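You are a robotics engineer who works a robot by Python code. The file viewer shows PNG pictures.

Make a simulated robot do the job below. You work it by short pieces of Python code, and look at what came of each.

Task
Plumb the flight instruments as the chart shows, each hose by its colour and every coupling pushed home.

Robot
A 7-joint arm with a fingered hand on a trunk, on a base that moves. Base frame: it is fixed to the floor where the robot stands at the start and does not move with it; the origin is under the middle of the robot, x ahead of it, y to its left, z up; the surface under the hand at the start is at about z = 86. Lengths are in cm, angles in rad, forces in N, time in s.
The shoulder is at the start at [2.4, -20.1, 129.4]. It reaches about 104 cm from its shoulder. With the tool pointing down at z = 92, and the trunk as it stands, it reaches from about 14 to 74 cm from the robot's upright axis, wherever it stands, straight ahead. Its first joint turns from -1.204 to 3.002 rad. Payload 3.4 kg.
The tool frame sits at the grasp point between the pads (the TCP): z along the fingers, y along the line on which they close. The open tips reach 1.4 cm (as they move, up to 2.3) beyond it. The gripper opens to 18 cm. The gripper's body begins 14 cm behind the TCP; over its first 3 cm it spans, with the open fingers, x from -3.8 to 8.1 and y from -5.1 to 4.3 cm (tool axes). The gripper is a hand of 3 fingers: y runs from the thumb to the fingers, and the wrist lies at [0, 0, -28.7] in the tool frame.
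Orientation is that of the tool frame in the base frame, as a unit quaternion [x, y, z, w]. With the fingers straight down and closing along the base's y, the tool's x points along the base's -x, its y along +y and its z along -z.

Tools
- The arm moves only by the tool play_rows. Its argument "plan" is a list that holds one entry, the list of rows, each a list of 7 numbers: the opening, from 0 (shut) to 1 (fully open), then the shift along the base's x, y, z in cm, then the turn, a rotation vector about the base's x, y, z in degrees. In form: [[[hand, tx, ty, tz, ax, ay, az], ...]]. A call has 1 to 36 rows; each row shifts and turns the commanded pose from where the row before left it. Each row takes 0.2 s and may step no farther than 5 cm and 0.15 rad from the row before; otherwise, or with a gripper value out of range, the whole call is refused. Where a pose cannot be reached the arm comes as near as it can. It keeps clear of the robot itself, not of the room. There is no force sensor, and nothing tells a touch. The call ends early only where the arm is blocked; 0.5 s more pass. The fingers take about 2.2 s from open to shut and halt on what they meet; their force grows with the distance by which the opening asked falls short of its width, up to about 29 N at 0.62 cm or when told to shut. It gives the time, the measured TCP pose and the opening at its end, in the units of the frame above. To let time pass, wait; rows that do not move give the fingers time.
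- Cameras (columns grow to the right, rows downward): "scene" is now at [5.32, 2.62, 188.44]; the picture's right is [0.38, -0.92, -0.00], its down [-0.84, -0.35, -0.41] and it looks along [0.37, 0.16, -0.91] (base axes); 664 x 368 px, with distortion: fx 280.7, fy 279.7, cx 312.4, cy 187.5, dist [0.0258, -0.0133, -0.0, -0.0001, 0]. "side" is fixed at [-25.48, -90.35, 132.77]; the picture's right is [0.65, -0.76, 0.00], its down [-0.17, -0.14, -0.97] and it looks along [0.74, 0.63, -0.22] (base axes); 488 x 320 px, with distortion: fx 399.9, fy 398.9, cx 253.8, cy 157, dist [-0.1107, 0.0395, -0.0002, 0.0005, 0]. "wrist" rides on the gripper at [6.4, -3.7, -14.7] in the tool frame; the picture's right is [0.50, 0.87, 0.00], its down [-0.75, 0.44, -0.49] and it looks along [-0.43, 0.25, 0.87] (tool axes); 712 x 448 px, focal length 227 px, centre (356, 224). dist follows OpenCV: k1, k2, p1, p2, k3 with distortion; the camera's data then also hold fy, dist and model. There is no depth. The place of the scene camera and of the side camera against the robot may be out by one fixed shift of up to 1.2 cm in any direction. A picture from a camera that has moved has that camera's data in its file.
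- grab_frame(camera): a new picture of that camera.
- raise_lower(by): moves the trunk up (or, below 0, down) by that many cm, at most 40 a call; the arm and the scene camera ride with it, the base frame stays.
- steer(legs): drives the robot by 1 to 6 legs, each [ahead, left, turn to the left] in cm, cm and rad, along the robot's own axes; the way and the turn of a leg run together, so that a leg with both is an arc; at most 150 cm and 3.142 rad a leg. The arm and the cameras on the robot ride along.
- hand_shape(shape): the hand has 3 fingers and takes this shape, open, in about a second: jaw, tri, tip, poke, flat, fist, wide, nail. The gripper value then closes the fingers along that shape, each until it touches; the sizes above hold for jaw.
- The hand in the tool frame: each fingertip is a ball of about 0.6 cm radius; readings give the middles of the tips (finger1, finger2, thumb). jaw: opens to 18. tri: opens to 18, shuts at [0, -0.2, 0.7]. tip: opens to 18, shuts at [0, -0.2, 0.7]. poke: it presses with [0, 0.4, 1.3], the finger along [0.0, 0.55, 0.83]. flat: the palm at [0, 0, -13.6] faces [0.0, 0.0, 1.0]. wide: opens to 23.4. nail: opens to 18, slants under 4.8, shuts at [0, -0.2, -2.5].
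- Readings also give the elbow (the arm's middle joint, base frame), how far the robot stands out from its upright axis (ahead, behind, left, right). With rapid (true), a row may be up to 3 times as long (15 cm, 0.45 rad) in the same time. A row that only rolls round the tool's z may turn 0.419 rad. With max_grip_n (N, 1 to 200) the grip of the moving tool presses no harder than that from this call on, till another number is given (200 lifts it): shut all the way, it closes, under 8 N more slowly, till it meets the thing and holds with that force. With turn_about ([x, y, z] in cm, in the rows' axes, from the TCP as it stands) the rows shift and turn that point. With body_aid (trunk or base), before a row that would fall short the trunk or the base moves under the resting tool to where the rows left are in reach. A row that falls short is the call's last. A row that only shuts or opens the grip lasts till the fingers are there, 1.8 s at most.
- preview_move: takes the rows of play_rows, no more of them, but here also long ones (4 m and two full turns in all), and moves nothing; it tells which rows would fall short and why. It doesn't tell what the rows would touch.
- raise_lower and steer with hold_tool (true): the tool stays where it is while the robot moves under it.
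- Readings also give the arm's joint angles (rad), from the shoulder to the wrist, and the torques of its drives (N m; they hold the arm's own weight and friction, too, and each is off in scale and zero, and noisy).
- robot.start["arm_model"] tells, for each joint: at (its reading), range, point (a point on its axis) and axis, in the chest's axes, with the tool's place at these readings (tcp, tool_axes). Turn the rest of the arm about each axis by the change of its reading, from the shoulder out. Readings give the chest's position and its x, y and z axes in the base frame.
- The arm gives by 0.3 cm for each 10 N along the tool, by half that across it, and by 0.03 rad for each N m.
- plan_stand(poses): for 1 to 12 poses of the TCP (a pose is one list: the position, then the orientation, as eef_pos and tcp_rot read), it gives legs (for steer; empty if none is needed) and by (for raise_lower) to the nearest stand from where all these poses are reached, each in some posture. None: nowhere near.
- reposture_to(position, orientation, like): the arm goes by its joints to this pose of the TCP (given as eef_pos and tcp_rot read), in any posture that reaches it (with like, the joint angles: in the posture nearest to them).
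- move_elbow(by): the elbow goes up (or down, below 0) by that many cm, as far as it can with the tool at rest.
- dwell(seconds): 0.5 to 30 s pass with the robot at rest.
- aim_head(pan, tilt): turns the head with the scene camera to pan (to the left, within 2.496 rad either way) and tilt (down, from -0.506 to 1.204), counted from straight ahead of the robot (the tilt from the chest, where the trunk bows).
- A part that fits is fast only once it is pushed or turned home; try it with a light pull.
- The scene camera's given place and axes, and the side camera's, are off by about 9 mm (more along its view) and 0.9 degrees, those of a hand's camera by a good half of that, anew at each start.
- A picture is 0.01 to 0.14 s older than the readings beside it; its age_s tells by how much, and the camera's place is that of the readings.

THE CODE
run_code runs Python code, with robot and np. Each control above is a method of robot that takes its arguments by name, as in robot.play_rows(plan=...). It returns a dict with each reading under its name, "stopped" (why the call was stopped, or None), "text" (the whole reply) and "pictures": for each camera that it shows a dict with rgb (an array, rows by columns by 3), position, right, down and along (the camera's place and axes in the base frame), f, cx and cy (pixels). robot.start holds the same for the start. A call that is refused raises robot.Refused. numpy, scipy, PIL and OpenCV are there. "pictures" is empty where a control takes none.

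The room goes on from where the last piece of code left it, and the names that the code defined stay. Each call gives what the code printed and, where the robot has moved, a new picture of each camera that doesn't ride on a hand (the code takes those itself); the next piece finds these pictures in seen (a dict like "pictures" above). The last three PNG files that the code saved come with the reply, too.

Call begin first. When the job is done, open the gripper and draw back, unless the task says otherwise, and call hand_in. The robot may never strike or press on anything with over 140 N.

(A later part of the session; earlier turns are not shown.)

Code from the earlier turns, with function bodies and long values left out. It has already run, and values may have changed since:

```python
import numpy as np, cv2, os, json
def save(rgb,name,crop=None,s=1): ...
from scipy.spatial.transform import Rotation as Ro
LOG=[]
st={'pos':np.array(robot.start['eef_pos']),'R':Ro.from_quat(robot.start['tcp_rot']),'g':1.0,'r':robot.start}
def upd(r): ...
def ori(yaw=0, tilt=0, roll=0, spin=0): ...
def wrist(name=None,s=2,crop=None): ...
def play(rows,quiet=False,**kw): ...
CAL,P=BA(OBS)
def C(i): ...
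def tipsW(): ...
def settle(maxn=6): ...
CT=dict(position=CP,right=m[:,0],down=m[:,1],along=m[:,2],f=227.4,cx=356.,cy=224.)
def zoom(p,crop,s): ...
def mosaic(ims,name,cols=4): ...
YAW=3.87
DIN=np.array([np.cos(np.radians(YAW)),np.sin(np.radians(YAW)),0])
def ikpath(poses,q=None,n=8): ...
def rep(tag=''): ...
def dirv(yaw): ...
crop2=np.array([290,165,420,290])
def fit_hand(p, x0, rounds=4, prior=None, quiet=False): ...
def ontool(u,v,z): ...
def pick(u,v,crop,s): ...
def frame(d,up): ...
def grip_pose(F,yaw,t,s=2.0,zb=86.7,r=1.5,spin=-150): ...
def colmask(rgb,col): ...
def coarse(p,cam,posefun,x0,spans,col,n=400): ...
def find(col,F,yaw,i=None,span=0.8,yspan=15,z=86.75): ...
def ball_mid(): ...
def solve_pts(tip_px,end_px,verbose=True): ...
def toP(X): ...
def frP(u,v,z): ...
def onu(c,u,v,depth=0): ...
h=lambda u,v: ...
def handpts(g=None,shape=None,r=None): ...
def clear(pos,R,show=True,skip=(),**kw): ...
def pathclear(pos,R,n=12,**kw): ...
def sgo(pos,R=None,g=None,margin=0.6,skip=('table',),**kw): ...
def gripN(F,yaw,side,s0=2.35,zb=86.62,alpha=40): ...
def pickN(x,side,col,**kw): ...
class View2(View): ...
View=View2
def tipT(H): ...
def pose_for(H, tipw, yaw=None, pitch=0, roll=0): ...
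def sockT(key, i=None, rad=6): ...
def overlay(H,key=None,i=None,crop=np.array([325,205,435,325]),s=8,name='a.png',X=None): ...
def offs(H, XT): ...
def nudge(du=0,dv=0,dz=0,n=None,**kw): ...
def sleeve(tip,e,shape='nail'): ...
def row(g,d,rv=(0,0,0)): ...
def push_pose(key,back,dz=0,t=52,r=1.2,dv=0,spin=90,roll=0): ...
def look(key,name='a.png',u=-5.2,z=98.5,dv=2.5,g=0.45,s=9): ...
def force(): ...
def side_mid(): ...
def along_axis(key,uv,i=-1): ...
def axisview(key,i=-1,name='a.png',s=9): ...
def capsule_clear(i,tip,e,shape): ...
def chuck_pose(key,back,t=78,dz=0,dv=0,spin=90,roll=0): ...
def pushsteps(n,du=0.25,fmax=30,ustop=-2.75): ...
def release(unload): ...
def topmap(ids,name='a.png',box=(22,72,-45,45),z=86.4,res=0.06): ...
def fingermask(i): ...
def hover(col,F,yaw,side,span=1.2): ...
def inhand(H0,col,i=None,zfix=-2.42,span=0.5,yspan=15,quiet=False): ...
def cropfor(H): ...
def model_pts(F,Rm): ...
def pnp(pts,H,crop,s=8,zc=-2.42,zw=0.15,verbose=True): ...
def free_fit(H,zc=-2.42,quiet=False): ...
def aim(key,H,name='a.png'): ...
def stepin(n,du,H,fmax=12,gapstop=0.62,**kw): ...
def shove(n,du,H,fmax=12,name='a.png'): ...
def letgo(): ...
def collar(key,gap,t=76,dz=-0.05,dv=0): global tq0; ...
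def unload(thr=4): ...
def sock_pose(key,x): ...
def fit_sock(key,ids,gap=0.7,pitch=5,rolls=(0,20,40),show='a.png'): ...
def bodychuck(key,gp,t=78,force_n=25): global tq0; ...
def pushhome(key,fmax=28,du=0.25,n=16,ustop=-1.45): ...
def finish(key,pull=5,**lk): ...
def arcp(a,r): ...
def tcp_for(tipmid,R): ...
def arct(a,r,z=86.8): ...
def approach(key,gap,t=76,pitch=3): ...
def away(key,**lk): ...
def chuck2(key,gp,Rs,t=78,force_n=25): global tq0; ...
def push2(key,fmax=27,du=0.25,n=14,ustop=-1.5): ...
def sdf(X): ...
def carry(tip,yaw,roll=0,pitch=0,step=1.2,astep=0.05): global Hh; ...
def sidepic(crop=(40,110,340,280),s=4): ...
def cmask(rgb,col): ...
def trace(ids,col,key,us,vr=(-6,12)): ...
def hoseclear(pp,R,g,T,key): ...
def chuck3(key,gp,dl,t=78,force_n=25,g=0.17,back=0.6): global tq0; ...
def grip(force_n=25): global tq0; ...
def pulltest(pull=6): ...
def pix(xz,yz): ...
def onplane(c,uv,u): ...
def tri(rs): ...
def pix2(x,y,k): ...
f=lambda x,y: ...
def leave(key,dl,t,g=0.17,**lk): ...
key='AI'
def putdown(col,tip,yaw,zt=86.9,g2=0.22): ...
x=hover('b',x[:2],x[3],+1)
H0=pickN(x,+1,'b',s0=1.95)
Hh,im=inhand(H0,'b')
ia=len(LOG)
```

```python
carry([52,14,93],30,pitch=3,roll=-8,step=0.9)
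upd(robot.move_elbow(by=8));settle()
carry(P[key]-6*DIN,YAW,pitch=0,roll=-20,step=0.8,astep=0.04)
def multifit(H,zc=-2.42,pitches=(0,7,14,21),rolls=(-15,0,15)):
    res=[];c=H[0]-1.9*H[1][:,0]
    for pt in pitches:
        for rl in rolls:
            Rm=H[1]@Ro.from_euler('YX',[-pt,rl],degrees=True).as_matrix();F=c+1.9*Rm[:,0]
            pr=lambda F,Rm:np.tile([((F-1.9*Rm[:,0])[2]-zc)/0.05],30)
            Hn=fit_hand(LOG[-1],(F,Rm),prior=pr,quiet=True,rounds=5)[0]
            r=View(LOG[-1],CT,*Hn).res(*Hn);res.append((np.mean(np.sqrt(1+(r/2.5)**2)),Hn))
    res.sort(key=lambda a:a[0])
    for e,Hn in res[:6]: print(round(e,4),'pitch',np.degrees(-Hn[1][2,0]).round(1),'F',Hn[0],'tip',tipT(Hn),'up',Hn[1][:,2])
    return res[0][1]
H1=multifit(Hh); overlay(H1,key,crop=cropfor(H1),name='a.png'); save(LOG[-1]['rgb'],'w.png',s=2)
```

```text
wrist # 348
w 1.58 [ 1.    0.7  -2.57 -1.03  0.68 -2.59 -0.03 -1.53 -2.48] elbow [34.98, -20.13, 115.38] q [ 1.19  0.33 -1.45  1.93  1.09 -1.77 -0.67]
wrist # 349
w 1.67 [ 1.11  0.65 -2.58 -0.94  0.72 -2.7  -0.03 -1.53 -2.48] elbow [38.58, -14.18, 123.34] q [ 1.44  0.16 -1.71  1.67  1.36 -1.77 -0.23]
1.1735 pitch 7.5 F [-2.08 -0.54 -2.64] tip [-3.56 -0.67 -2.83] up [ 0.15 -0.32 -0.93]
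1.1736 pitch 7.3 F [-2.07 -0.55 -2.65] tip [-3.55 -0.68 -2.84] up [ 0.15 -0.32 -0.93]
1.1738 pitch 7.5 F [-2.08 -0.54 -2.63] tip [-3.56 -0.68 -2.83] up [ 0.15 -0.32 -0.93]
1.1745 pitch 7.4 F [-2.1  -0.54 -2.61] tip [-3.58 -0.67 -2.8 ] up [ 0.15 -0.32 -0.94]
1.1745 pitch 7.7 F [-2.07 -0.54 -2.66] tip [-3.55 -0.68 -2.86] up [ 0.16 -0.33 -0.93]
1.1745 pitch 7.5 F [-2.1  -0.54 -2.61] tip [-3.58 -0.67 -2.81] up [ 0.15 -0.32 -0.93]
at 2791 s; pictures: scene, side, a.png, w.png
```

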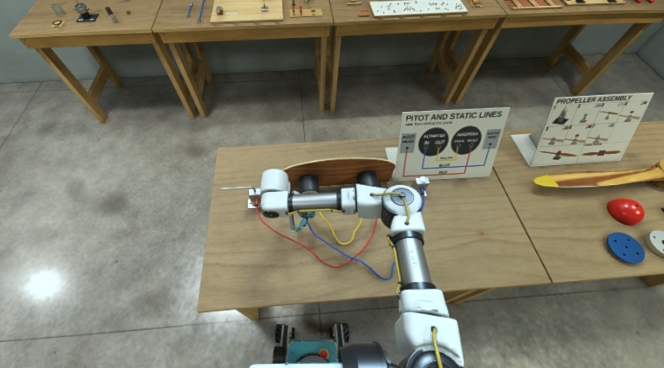

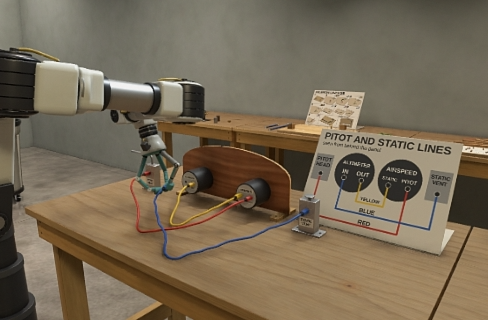

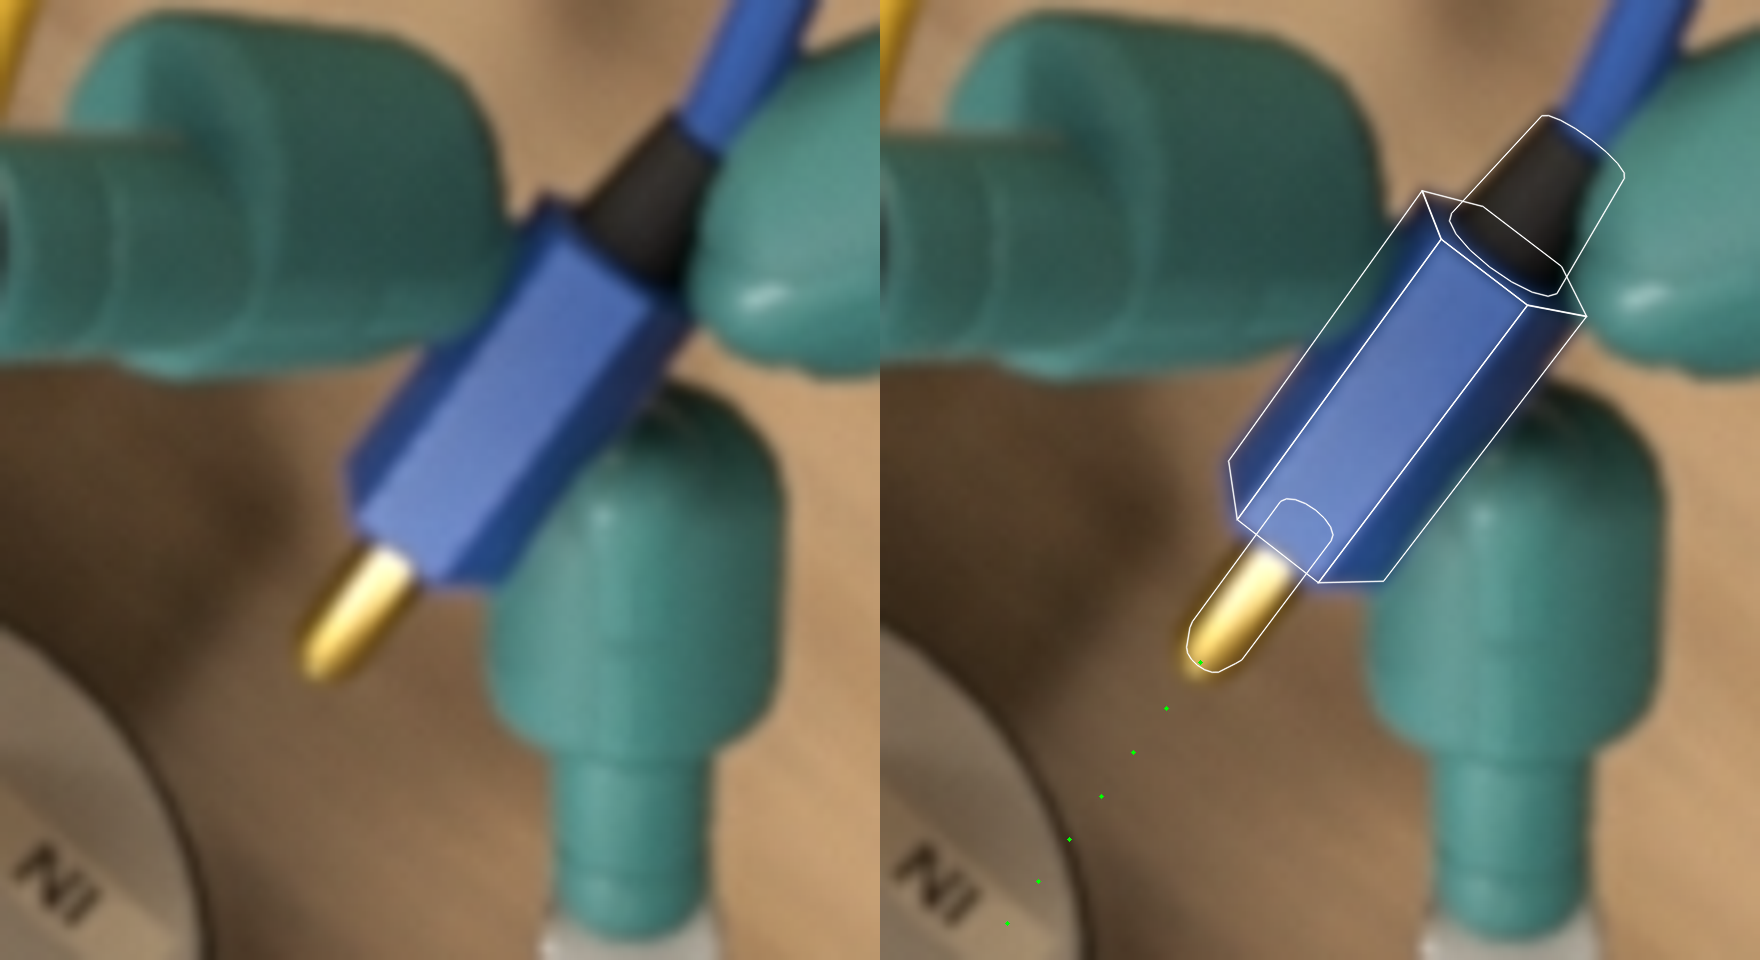

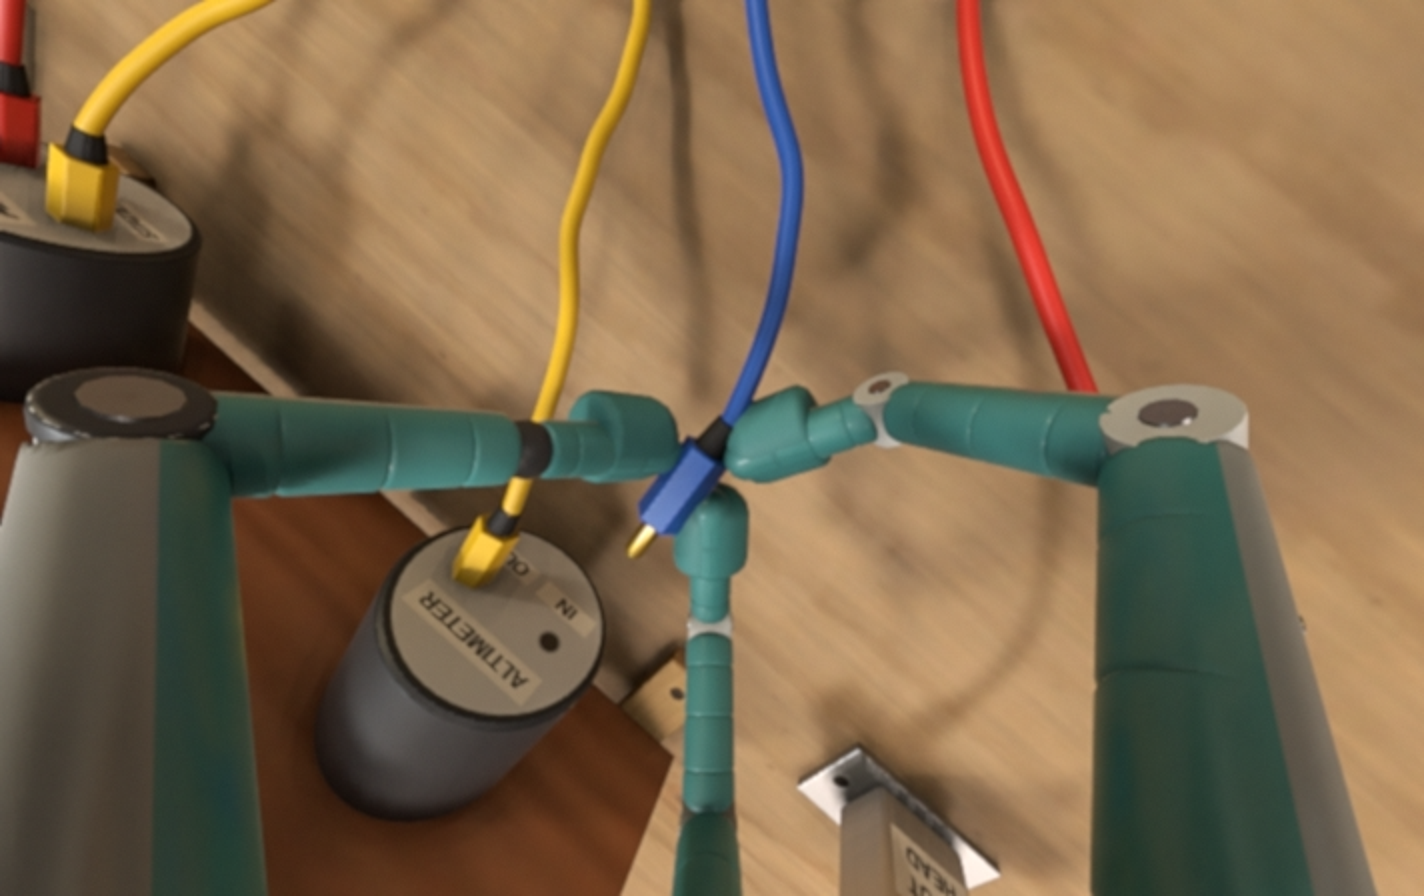

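```python
def lift_model(H,dtip=0.25,dc=0.1):
    # slide the grip centre and the tip along their camera rays toward the camera
    o=CT['position'];c=H[0]-1.9*H[1][:,0];t=tipT(H)
    c2=c+(o-c)/np.linalg.norm(o-c)*dc;t2=t+(o-t)/np.linalg.norm(o-t)*dtip;d=(t2-c2)/np.linalg.norm(t2-c2)
    Rm=frame(d,H[1][:,2]);L=np.linalg.norm(t-H[0]);return t2-L*d,Rm
H2=lift_model(H1);print(H2[0],tipT(H2),np.degrees(-H2[1][2,0]),((np.array(st['r']['fingertips'])-H2[0])@H2[1]).ravel())
for roll in (-20,-28,-35):
    pp,RR=pose_for(H2,P[key]+0.75*DIN,pitch=3,roll=roll);print(roll,end=' ');clear(pp,RR,g=0.05);ikpath([('ins',pp,RR)])
```

```text
[-1.93 -0.57 -2.77] [-3.4  -0.72 -3.02] 9.392376650813553 [-3.13  0.97 -0.   -1.11  1.16 -0.3  -1.81 -1.07  0.39]
-20 clear [(-0.29, 'alt', 'f20'), (1.53, 'plugAO', 'th0'), (1.64, 'panel', 'f22'), (5.79, 'table', 'f20')]
ins [ 1.44  0.01 -1.69  1.21  1.44 -1.77 -0.49] err 0.0 elbow [ 38.66  -8.35 123.19] wrist [ 60.15  21.02 117.31]
-28 clear [(-0.27, 'alt', 'f20'), (1.59, 'panel', 'f22'), (1.75, 'plugAO', 'th0'), (5.67, 'table', 'f20')]
ins [ 1.44 -0.09 -1.76  1.09  1.42 -1.84 -0.49] err 0.0 elbow [ 38.18  -4.51 123.05] wrist [ 60.01  24.3  115.79]
-35 clear [(-0.26, 'alt', 'f20'), (1.55, 'panel', 'f22'), (1.89, 'plugAO', 'th0'), (5.57, 'table', 'f20')]
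ins [ 1.42 -0.18 -1.82  0.96  1.4  -1.9  -0.51] err 0.0 elbow [ 37.29  -0.88 122.53] wrist [ 59.91  26.97 114.1 ]
at 2791 s; pictures: none, as the robot has not moved
```

```python
pp,RR=pose_for(H2,P[key]-1.3*DIN,pitch=2.5,roll=-27);sgo(pp,RR,step=0.6,astep=0.03,fix=1,margin=0.3)
def aim2(key,H,name='a.png',dtip=0.25):
    wrist();Hf=free_fit(H);Hl=lift_model(Hf,dtip);XT=sockT(key);o=offs(Hl,XT);overlay(Hl,key,crop=cropfor(Hl),name=name);print('fit pitch',np.degrees(-Hf[1][2,0]).round(1));return Hf,Hl,o
H1,H2,o=aim2(key,H1)
nudge(o[0]-0.55,o[1],o[2]);H1,H2,o=aim2(key,H1,name='b.png');rep()
```

```text
t 2796.5 pos [55.52 10.74 90.66] err [0.07 0.04 0.08] [ 0.01  0.06 -0.  ] w 1.67 q [ 1.47 -0.03 -1.78  1.24  1.48 -1.82 -0.41] settle 1
wrist # 350
F [-2.02 -0.57 -2.72] d [-0.99 -0.09 -0.13] up [ 0.15 -0.31 -0.94] tip [-3.38 -0.69 -2.9 ] rms 15.1
dot pred [303.81 290.63] seen [305.17 290.9    0.7 ]
hole-tip (u,v,z) [ 1.39 -0.02 -0.2 ] plug dir (v,z) deg [-0.03  2.55]
fit pitch 7.5
wrist # 351
F [-2.03 -0.56 -2.85] d [-0.97 -0.11 -0.2 ] up [ 0.23 -0.32 -0.92] tip [-3.38 -0.71 -3.13] rms 12.1
dot pred [310.2  281.86] seen [311.03 282.06   0.72]
hole-tip (u,v,z) [ 0.43 -0.09 -0.16] plug dir (v,z) deg [1.07 6.83]
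fit pitch 11.6
 w 1.61 tips [ 0.99  0.75 -2.54 -0.98  0.75 -2.6  -0.01 -1.59 -2.51] z [92.57 92.34 93.43] pos [56.35 10.81 90.51] tq [24.52 -2.54  8.91  0.41 -0.72 -0.53 -0.06]
at 2802 s; pictures: scene, side, a.png, b.png
```

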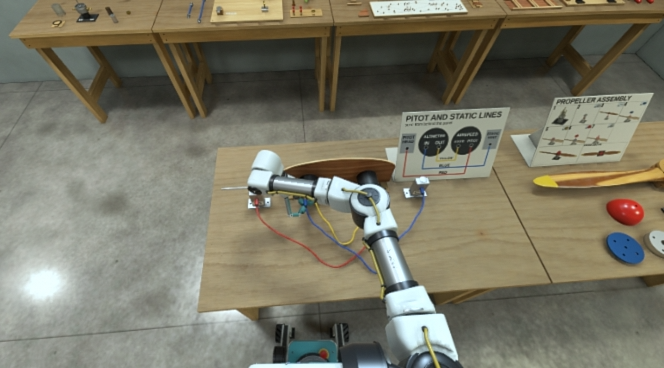

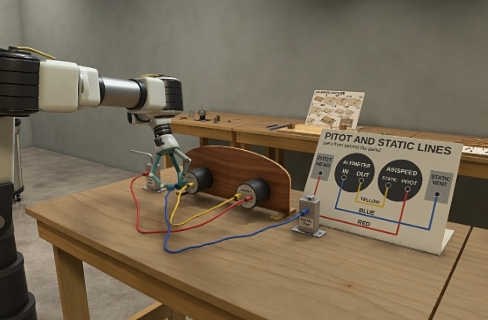

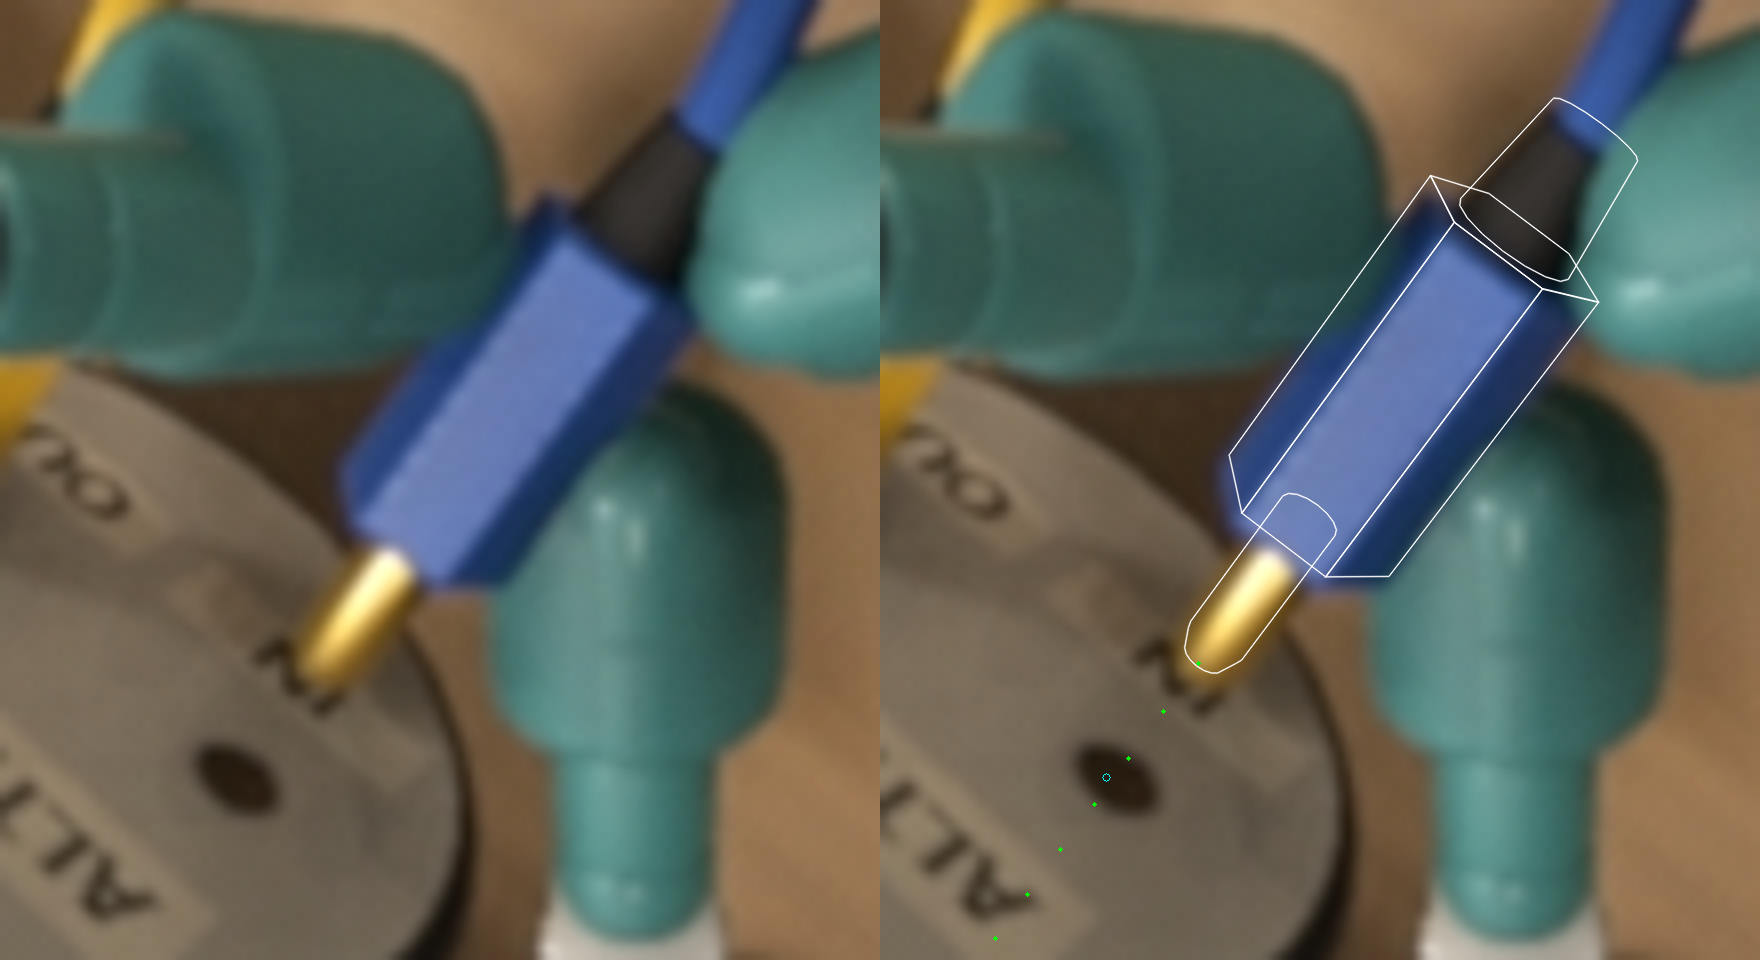

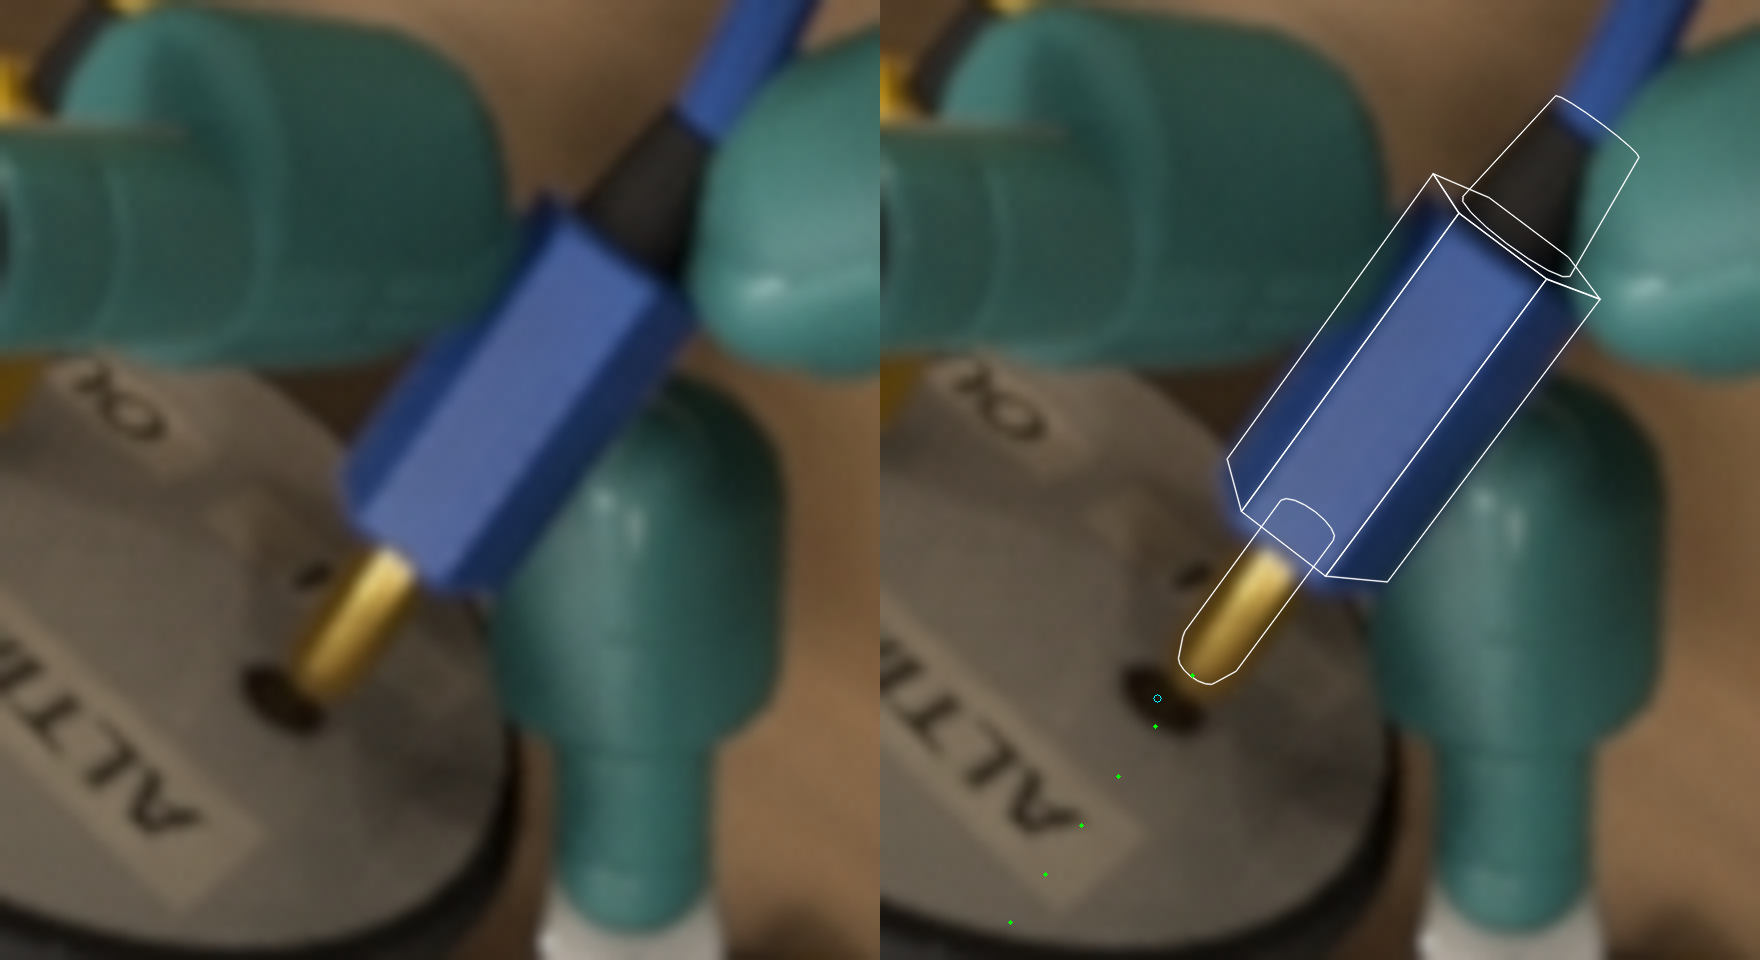

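```python
nudge(0,-0.08,-0.16);wrist();ia=len(LOG)-1;tq0=np.array(st['r']['joint torques']);Hn=stepin(4,0.22,H1,fmax=3.2)
mosaic([np.clip((zoom(LOG[i],np.array([298,255,338,295]),9)/130.)**0.7*255,0,255).astype(np.uint8) for i in range(ia,len(LOG))],'b.png',5)
```

```text
wrist # 352
wrist # 353
0 gap 1.56 shift [0.02 0.02 0.14] F [ 0.3  -0.22 -0.31] w 1.6 [ 0.99  0.75 -2.54 -0.87  0.67 -2.57 -0.01 -1.59 -2.51]
wrist # 354
1 gap 1.31 shift [0.01 0.08 0.13] F [ 0.43 -0.53 -0.68] w 1.61 [ 1.06  0.54 -2.59 -0.84  0.71 -2.74 -0.01 -1.59 -2.51]
wrist # 355
2 gap 1.09 shift [-0.06  0.09  0.17] F [2.59 0.05 0.47] w 1.52 [ 1.2   0.7  -2.58 -0.84  0.71 -2.74  0.02 -1.35 -2.51]
wrist # 356
3 gap 1.09 shift [-0.1   0.08  0.18] F [4.86 0.37 0.75] w 1.48 [ 1.2   0.7  -2.58 -0.84  0.69 -2.61  0.02 -1.35 -2.51]
at 2815 s; pictures: scene, side, a.png, b.png
```

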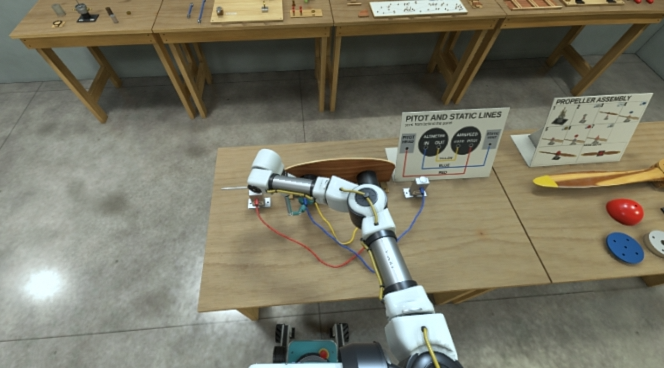

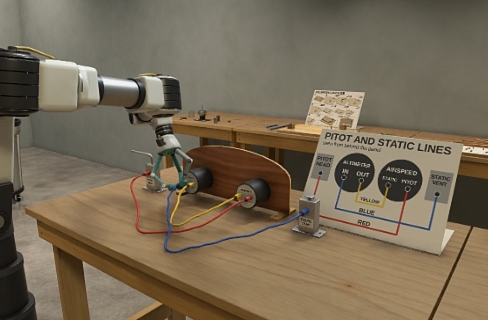

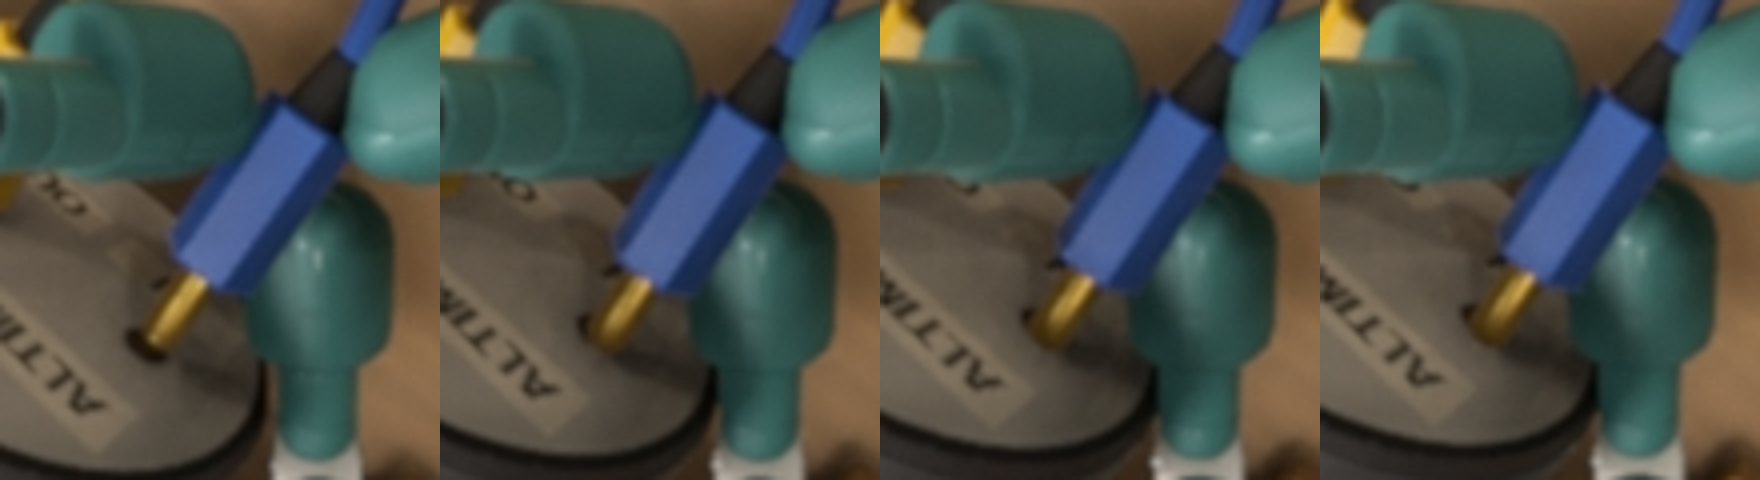

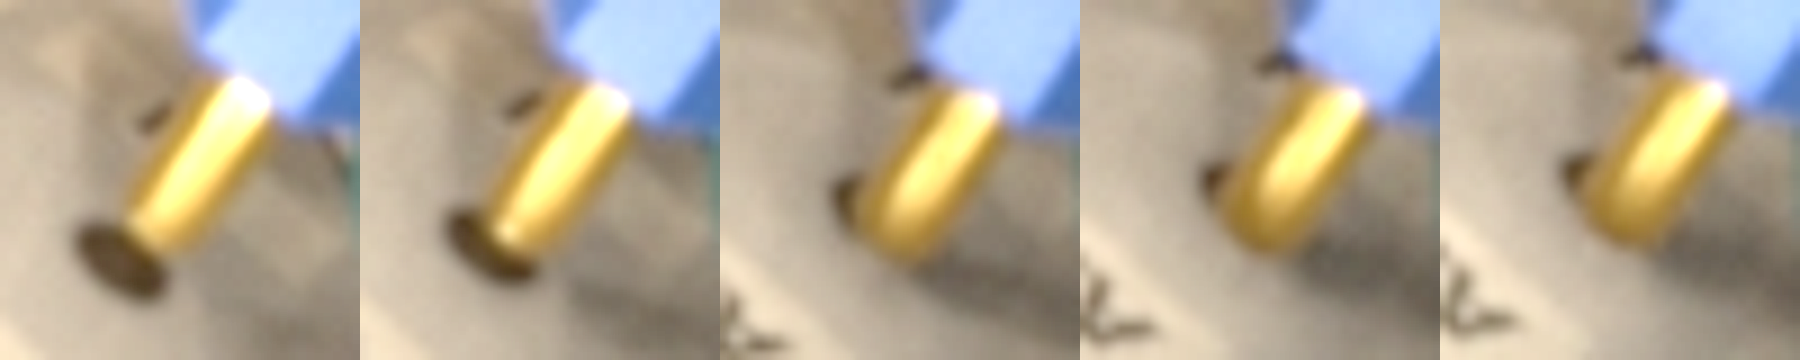

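```python
c=C(356);f=lambda x,y:(298+(x-1440+.5)/9-.5,255+(y+.5)/9-.5)
hole=onplane(c,f(1609,192),0)
for uu in (-0.25,-0.15): print(uu,onplane(c,f(1630,205),uu)-hole)
e=onplane(c,f(1630,205),-0.2)-hole
nudge(-0.55);print(force());nudge(0,-e[1],-e[2]);wrist();ia=len(LOG)-1;tq0=np.array(st['r']['joint torques']);Hn=stepin(3,0.2,Hn,fmax=3.0)
mosaic([np.clip((zoom(LOG[i],np.array([298,255,338,295]),9)/130.)**0.7*255,0,255).astype(np.uint8) for i in range(ia,len(LOG))],'b.png',5)
```

```text
-0.25 [-0.25  0.22  0.34]
-0.15 [-0.15  0.2   0.18]
[-0.06  0.4   0.73]
wrist # 357
wrist # 358
0 gap 1.31 shift [ 0.03 -0.03 -0.16] F [0.56 0.2  0.65] w 1.5 [ 0.99  0.69 -2.59 -0.85  0.65 -2.56  0.01 -1.44 -2.55]
wrist # 359
1 gap 1.3 shift [-0.07 -0.06 -0.37] F [ 1.73 -0.58  0.87] w 1.47 [ 0.97  0.71 -2.63 -0.95  0.76 -2.56  0.03 -1.44 -2.58]
wrist # 360
2 gap 1.11 shift [-0.23 -0.08 -0.46] F [ 4.39 -0.55  1.58] w 1.44 [ 0.97  0.71 -2.63 -0.76  0.73 -2.59  0.03 -1.44 -2.58]
at 2834 s; pictures: scene, side, a.png, b.png
```

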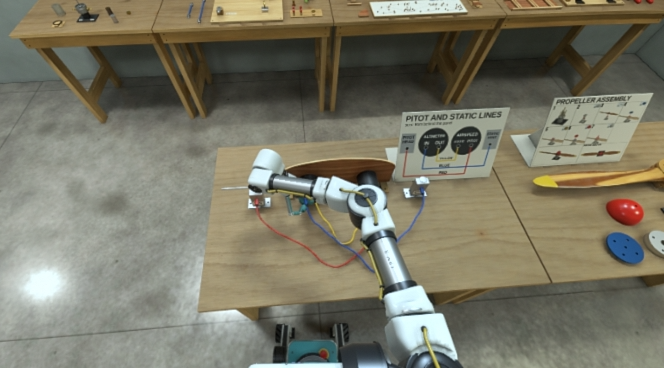

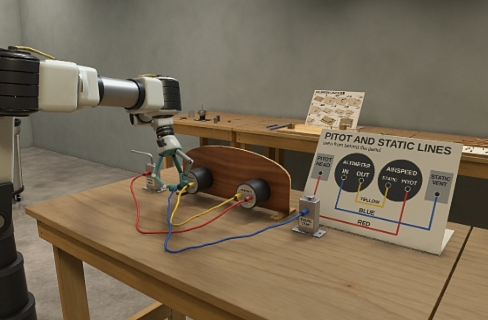

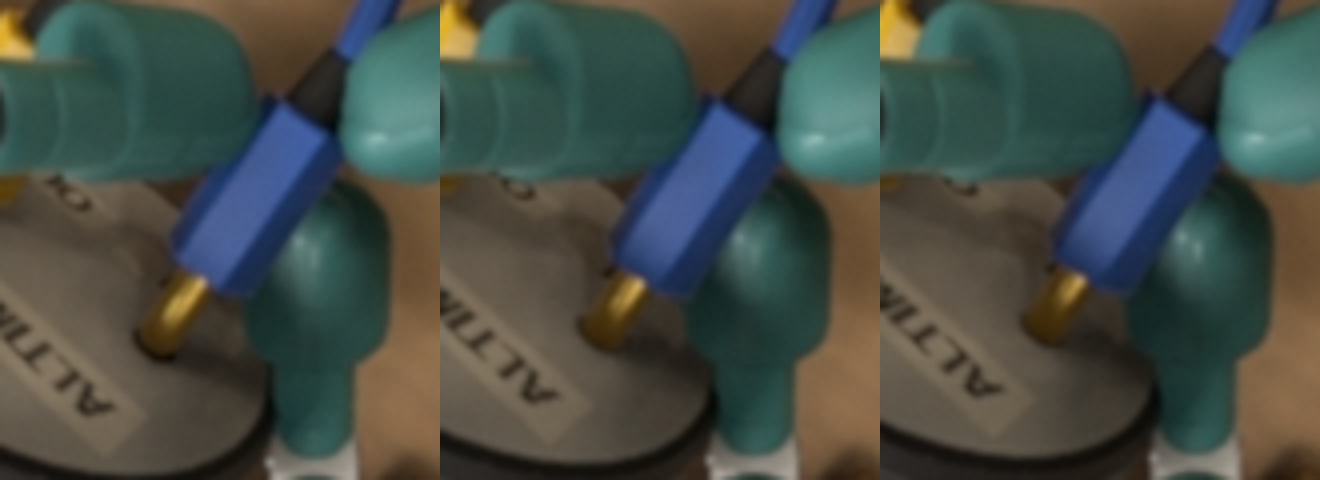

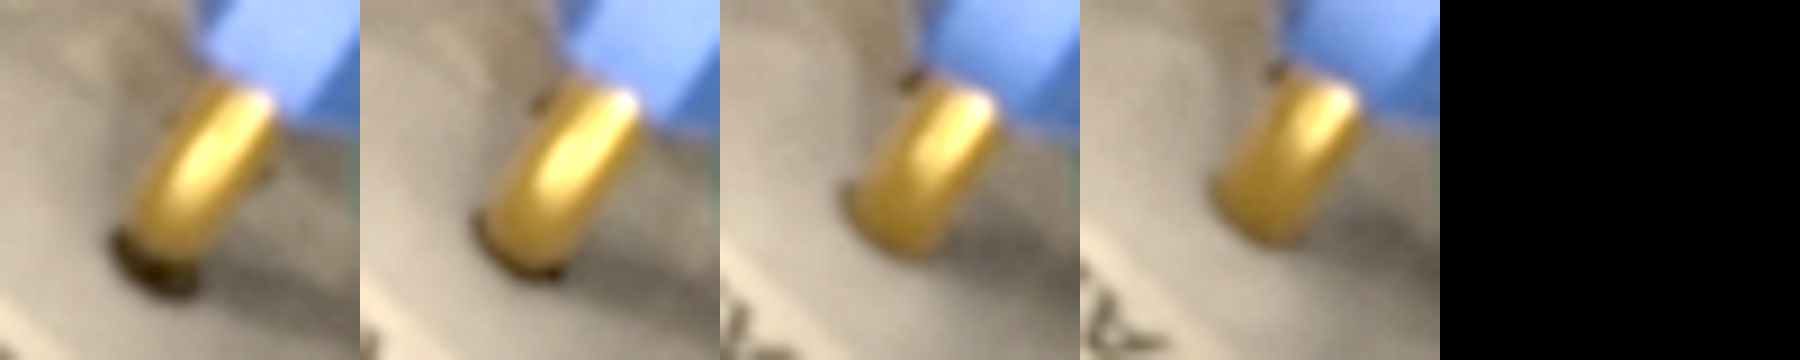

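```python
cT=np.array([-0.12,-0.33,-2.5])
def tail(): return toP(st['pos']+st['R'].apply(cT))-toP(P[key])
print('tail rel. socket',tail(),'fit centre',Hn[0]-1.9*Hn[1][:,0])
e=tail();ia=len(LOG)
for k in range(4):
    nudge(0.06,-e[1]/5,-e[2]/5);wrist();print(k,tail(),force(),np.array(st['r']['fingertips']).ravel())
mosaic([zoom(LOG[i],cropfor(H1),4) for i in range(ia,len(LOG))],'a.png',4)
```

```text
tail rel. socket [-2.82 -0.06 -0.7 ] fit centre [ 0.06 -0.33 -2.43]
wrist # 361
0 [-2.9  -0.24 -0.63] [ 5.44 -1.25  2.08] [ 0.97  0.71 -2.63 -0.76  0.73 -2.59  0.03 -1.44 -2.58]
wrist # 362
1 [-2.84 -0.08 -0.57] [ 5.35 -0.03  3.98] [ 0.97  0.71 -2.63 -0.76  0.73 -2.59  0.03 -1.44 -2.58]
wrist # 363
2 [-2.78  0.03 -0.41] [ 5.58 -0.93  3.34] [ 0.96  0.76 -2.63 -0.76  0.73 -2.59  0.03 -1.44 -2.58]
wrist # 364
3 [-2.79 -0.05 -0.27] [ 6.64 -0.87  3.85] [ 0.96  0.76 -2.63 -0.76  0.73 -2.59  0.02 -1.4  -2.52]
at 2843 s; pictures: scene, side, a.png
```

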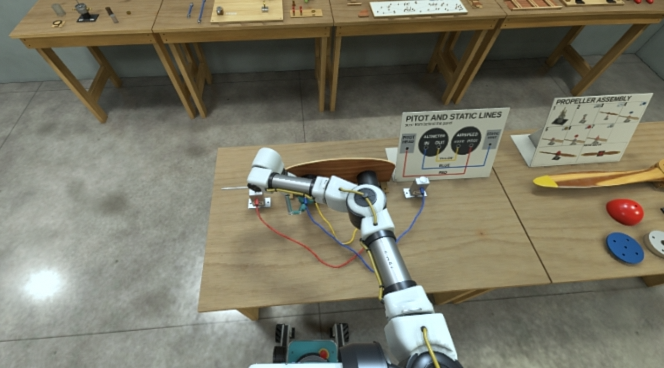

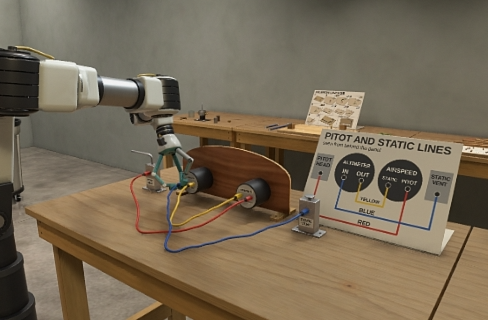

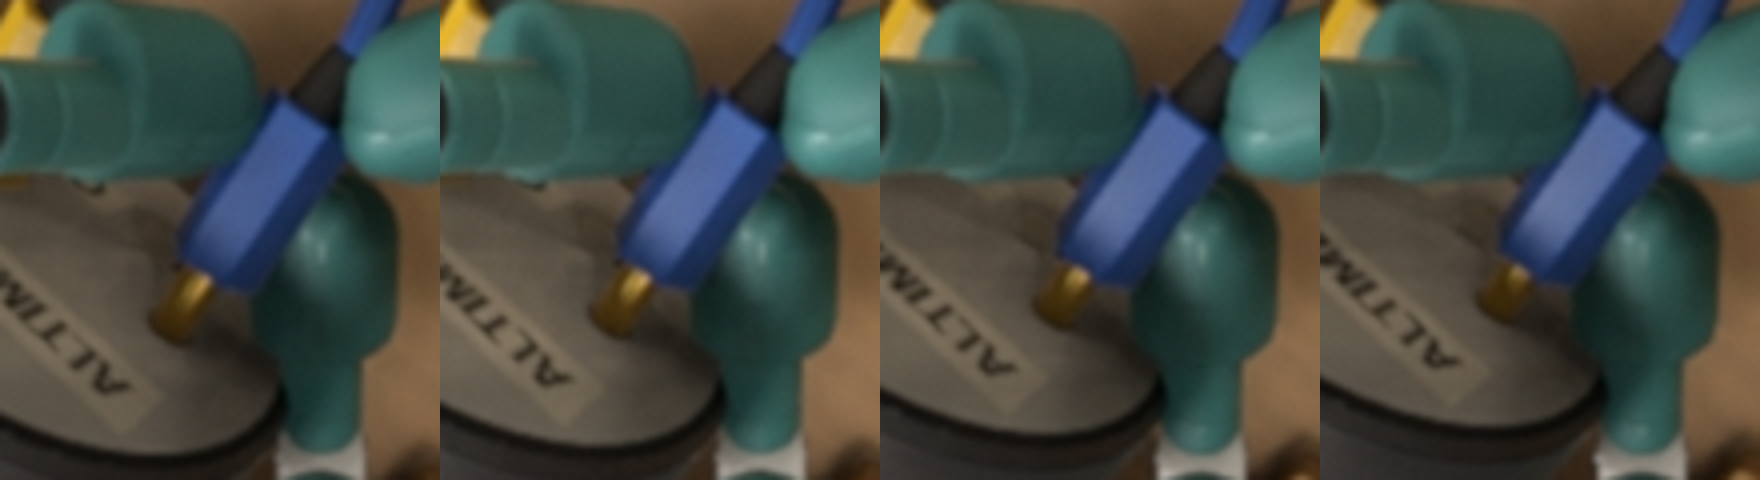

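```python
nudge(0.08,0.03,0.2);print(tail(),force());play([row(0.0,[0,0,0])]*2,quiet=True,max_grip_n=8);settle();print(tail(),force());shove(5,0.22,H1,fmax=12);print(tail())
```

```text
[-2.78  0.09 -0.16] [ 6.4  -1.84  4.05]
[-2.77  0.12 -0.15] [ 6.55 -1.73  3.19]
wrist # 365
0 nominal gap 0.75 F [ 7.03 -0.52  4.47] w 1.33 tips u [-3.95 -2.17 -2.76] [ 1.04  0.78 -2.52 -0.74  0.71 -2.61  0.02 -1.4  -2.52]
wrist # 366
1 nominal gap 0.5 F [10.23 -1.62  3.51] w 1.33 tips u [-3.69 -2.06 -2.49] [ 1.04  0.78 -2.52 -0.59  0.67 -2.64  0.02 -1.4  -2.52]
wrist # 367
2 nominal gap 0.36 F [12.31 -1.98  2.34] w 1.29 tips u [-3.49 -1.92 -2.36] [ 1.    0.6  -2.58 -0.59  0.67 -2.64  0.02 -1.4  -2.52]
[-2.32  0.17 -0.16]
at 2852 s; pictures: scene, side, a.png
```

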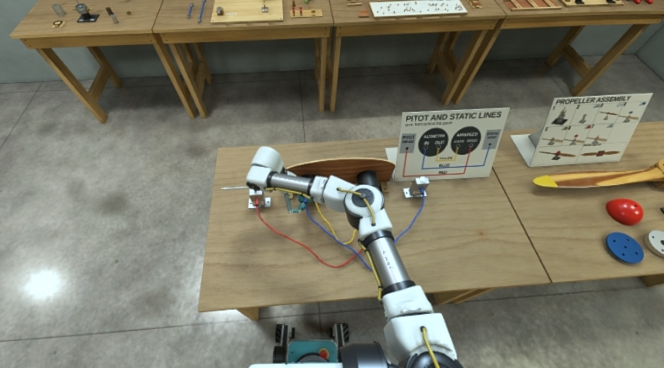

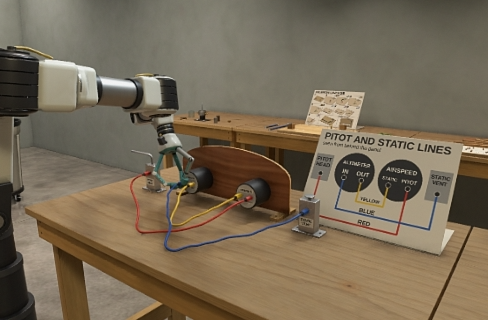

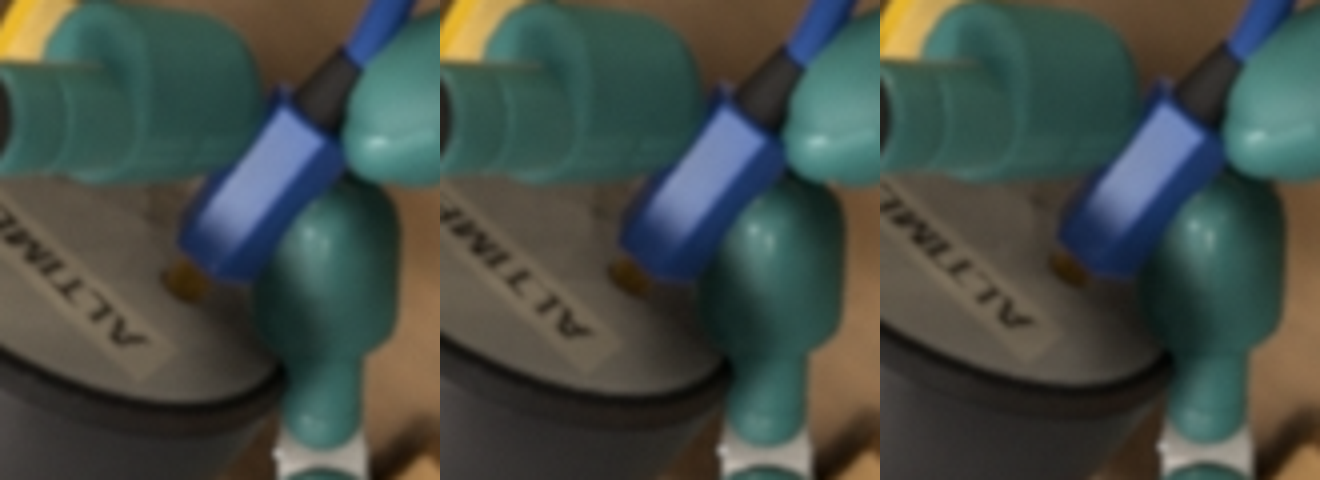

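```python
letgo();save(LOG[-1]['rgb'],'w.png',s=2)
v=toP(P[key])[1]
sgo(frP(-12,v,100.5),ori(YAW,10,0,40),g=0.2,astep=0.1)
upd(robot.hand_shape(shape='jaw'));play([row(0.3,[0,0,0])]*2,quiet=True,max_grip_n=20);settle()
look(key,u=-6,z=101,dv=2.0,g=0.3)
```

```text
unloaded [ 1.54 -1.77  3.33]
free [-0.12  0.13  0.03]
wrist # 368
t 2873.8 pos [ 48.64  10.83 100.38] err [ 0.13 -0.16 -0.12] [-0.08 -0.17  0.24] w 3.57 q [ 1.69  0.46 -1.72  2.12  1.41 -1.44 -0.67] settle 5
t 2884.7 pos [ 54.31  13.39 101.07] err [-0.05 -0.    0.07] [ 0.16  0.01 -0.06] w 5.45 q [ 1.66  0.31 -1.66  1.71  1.63 -1.49 -1.81] settle 4
wrist # 369
camera at [ -2.73   9.72 114.59]
at 2885 s; pictures: scene, side, w.png, a.png
```

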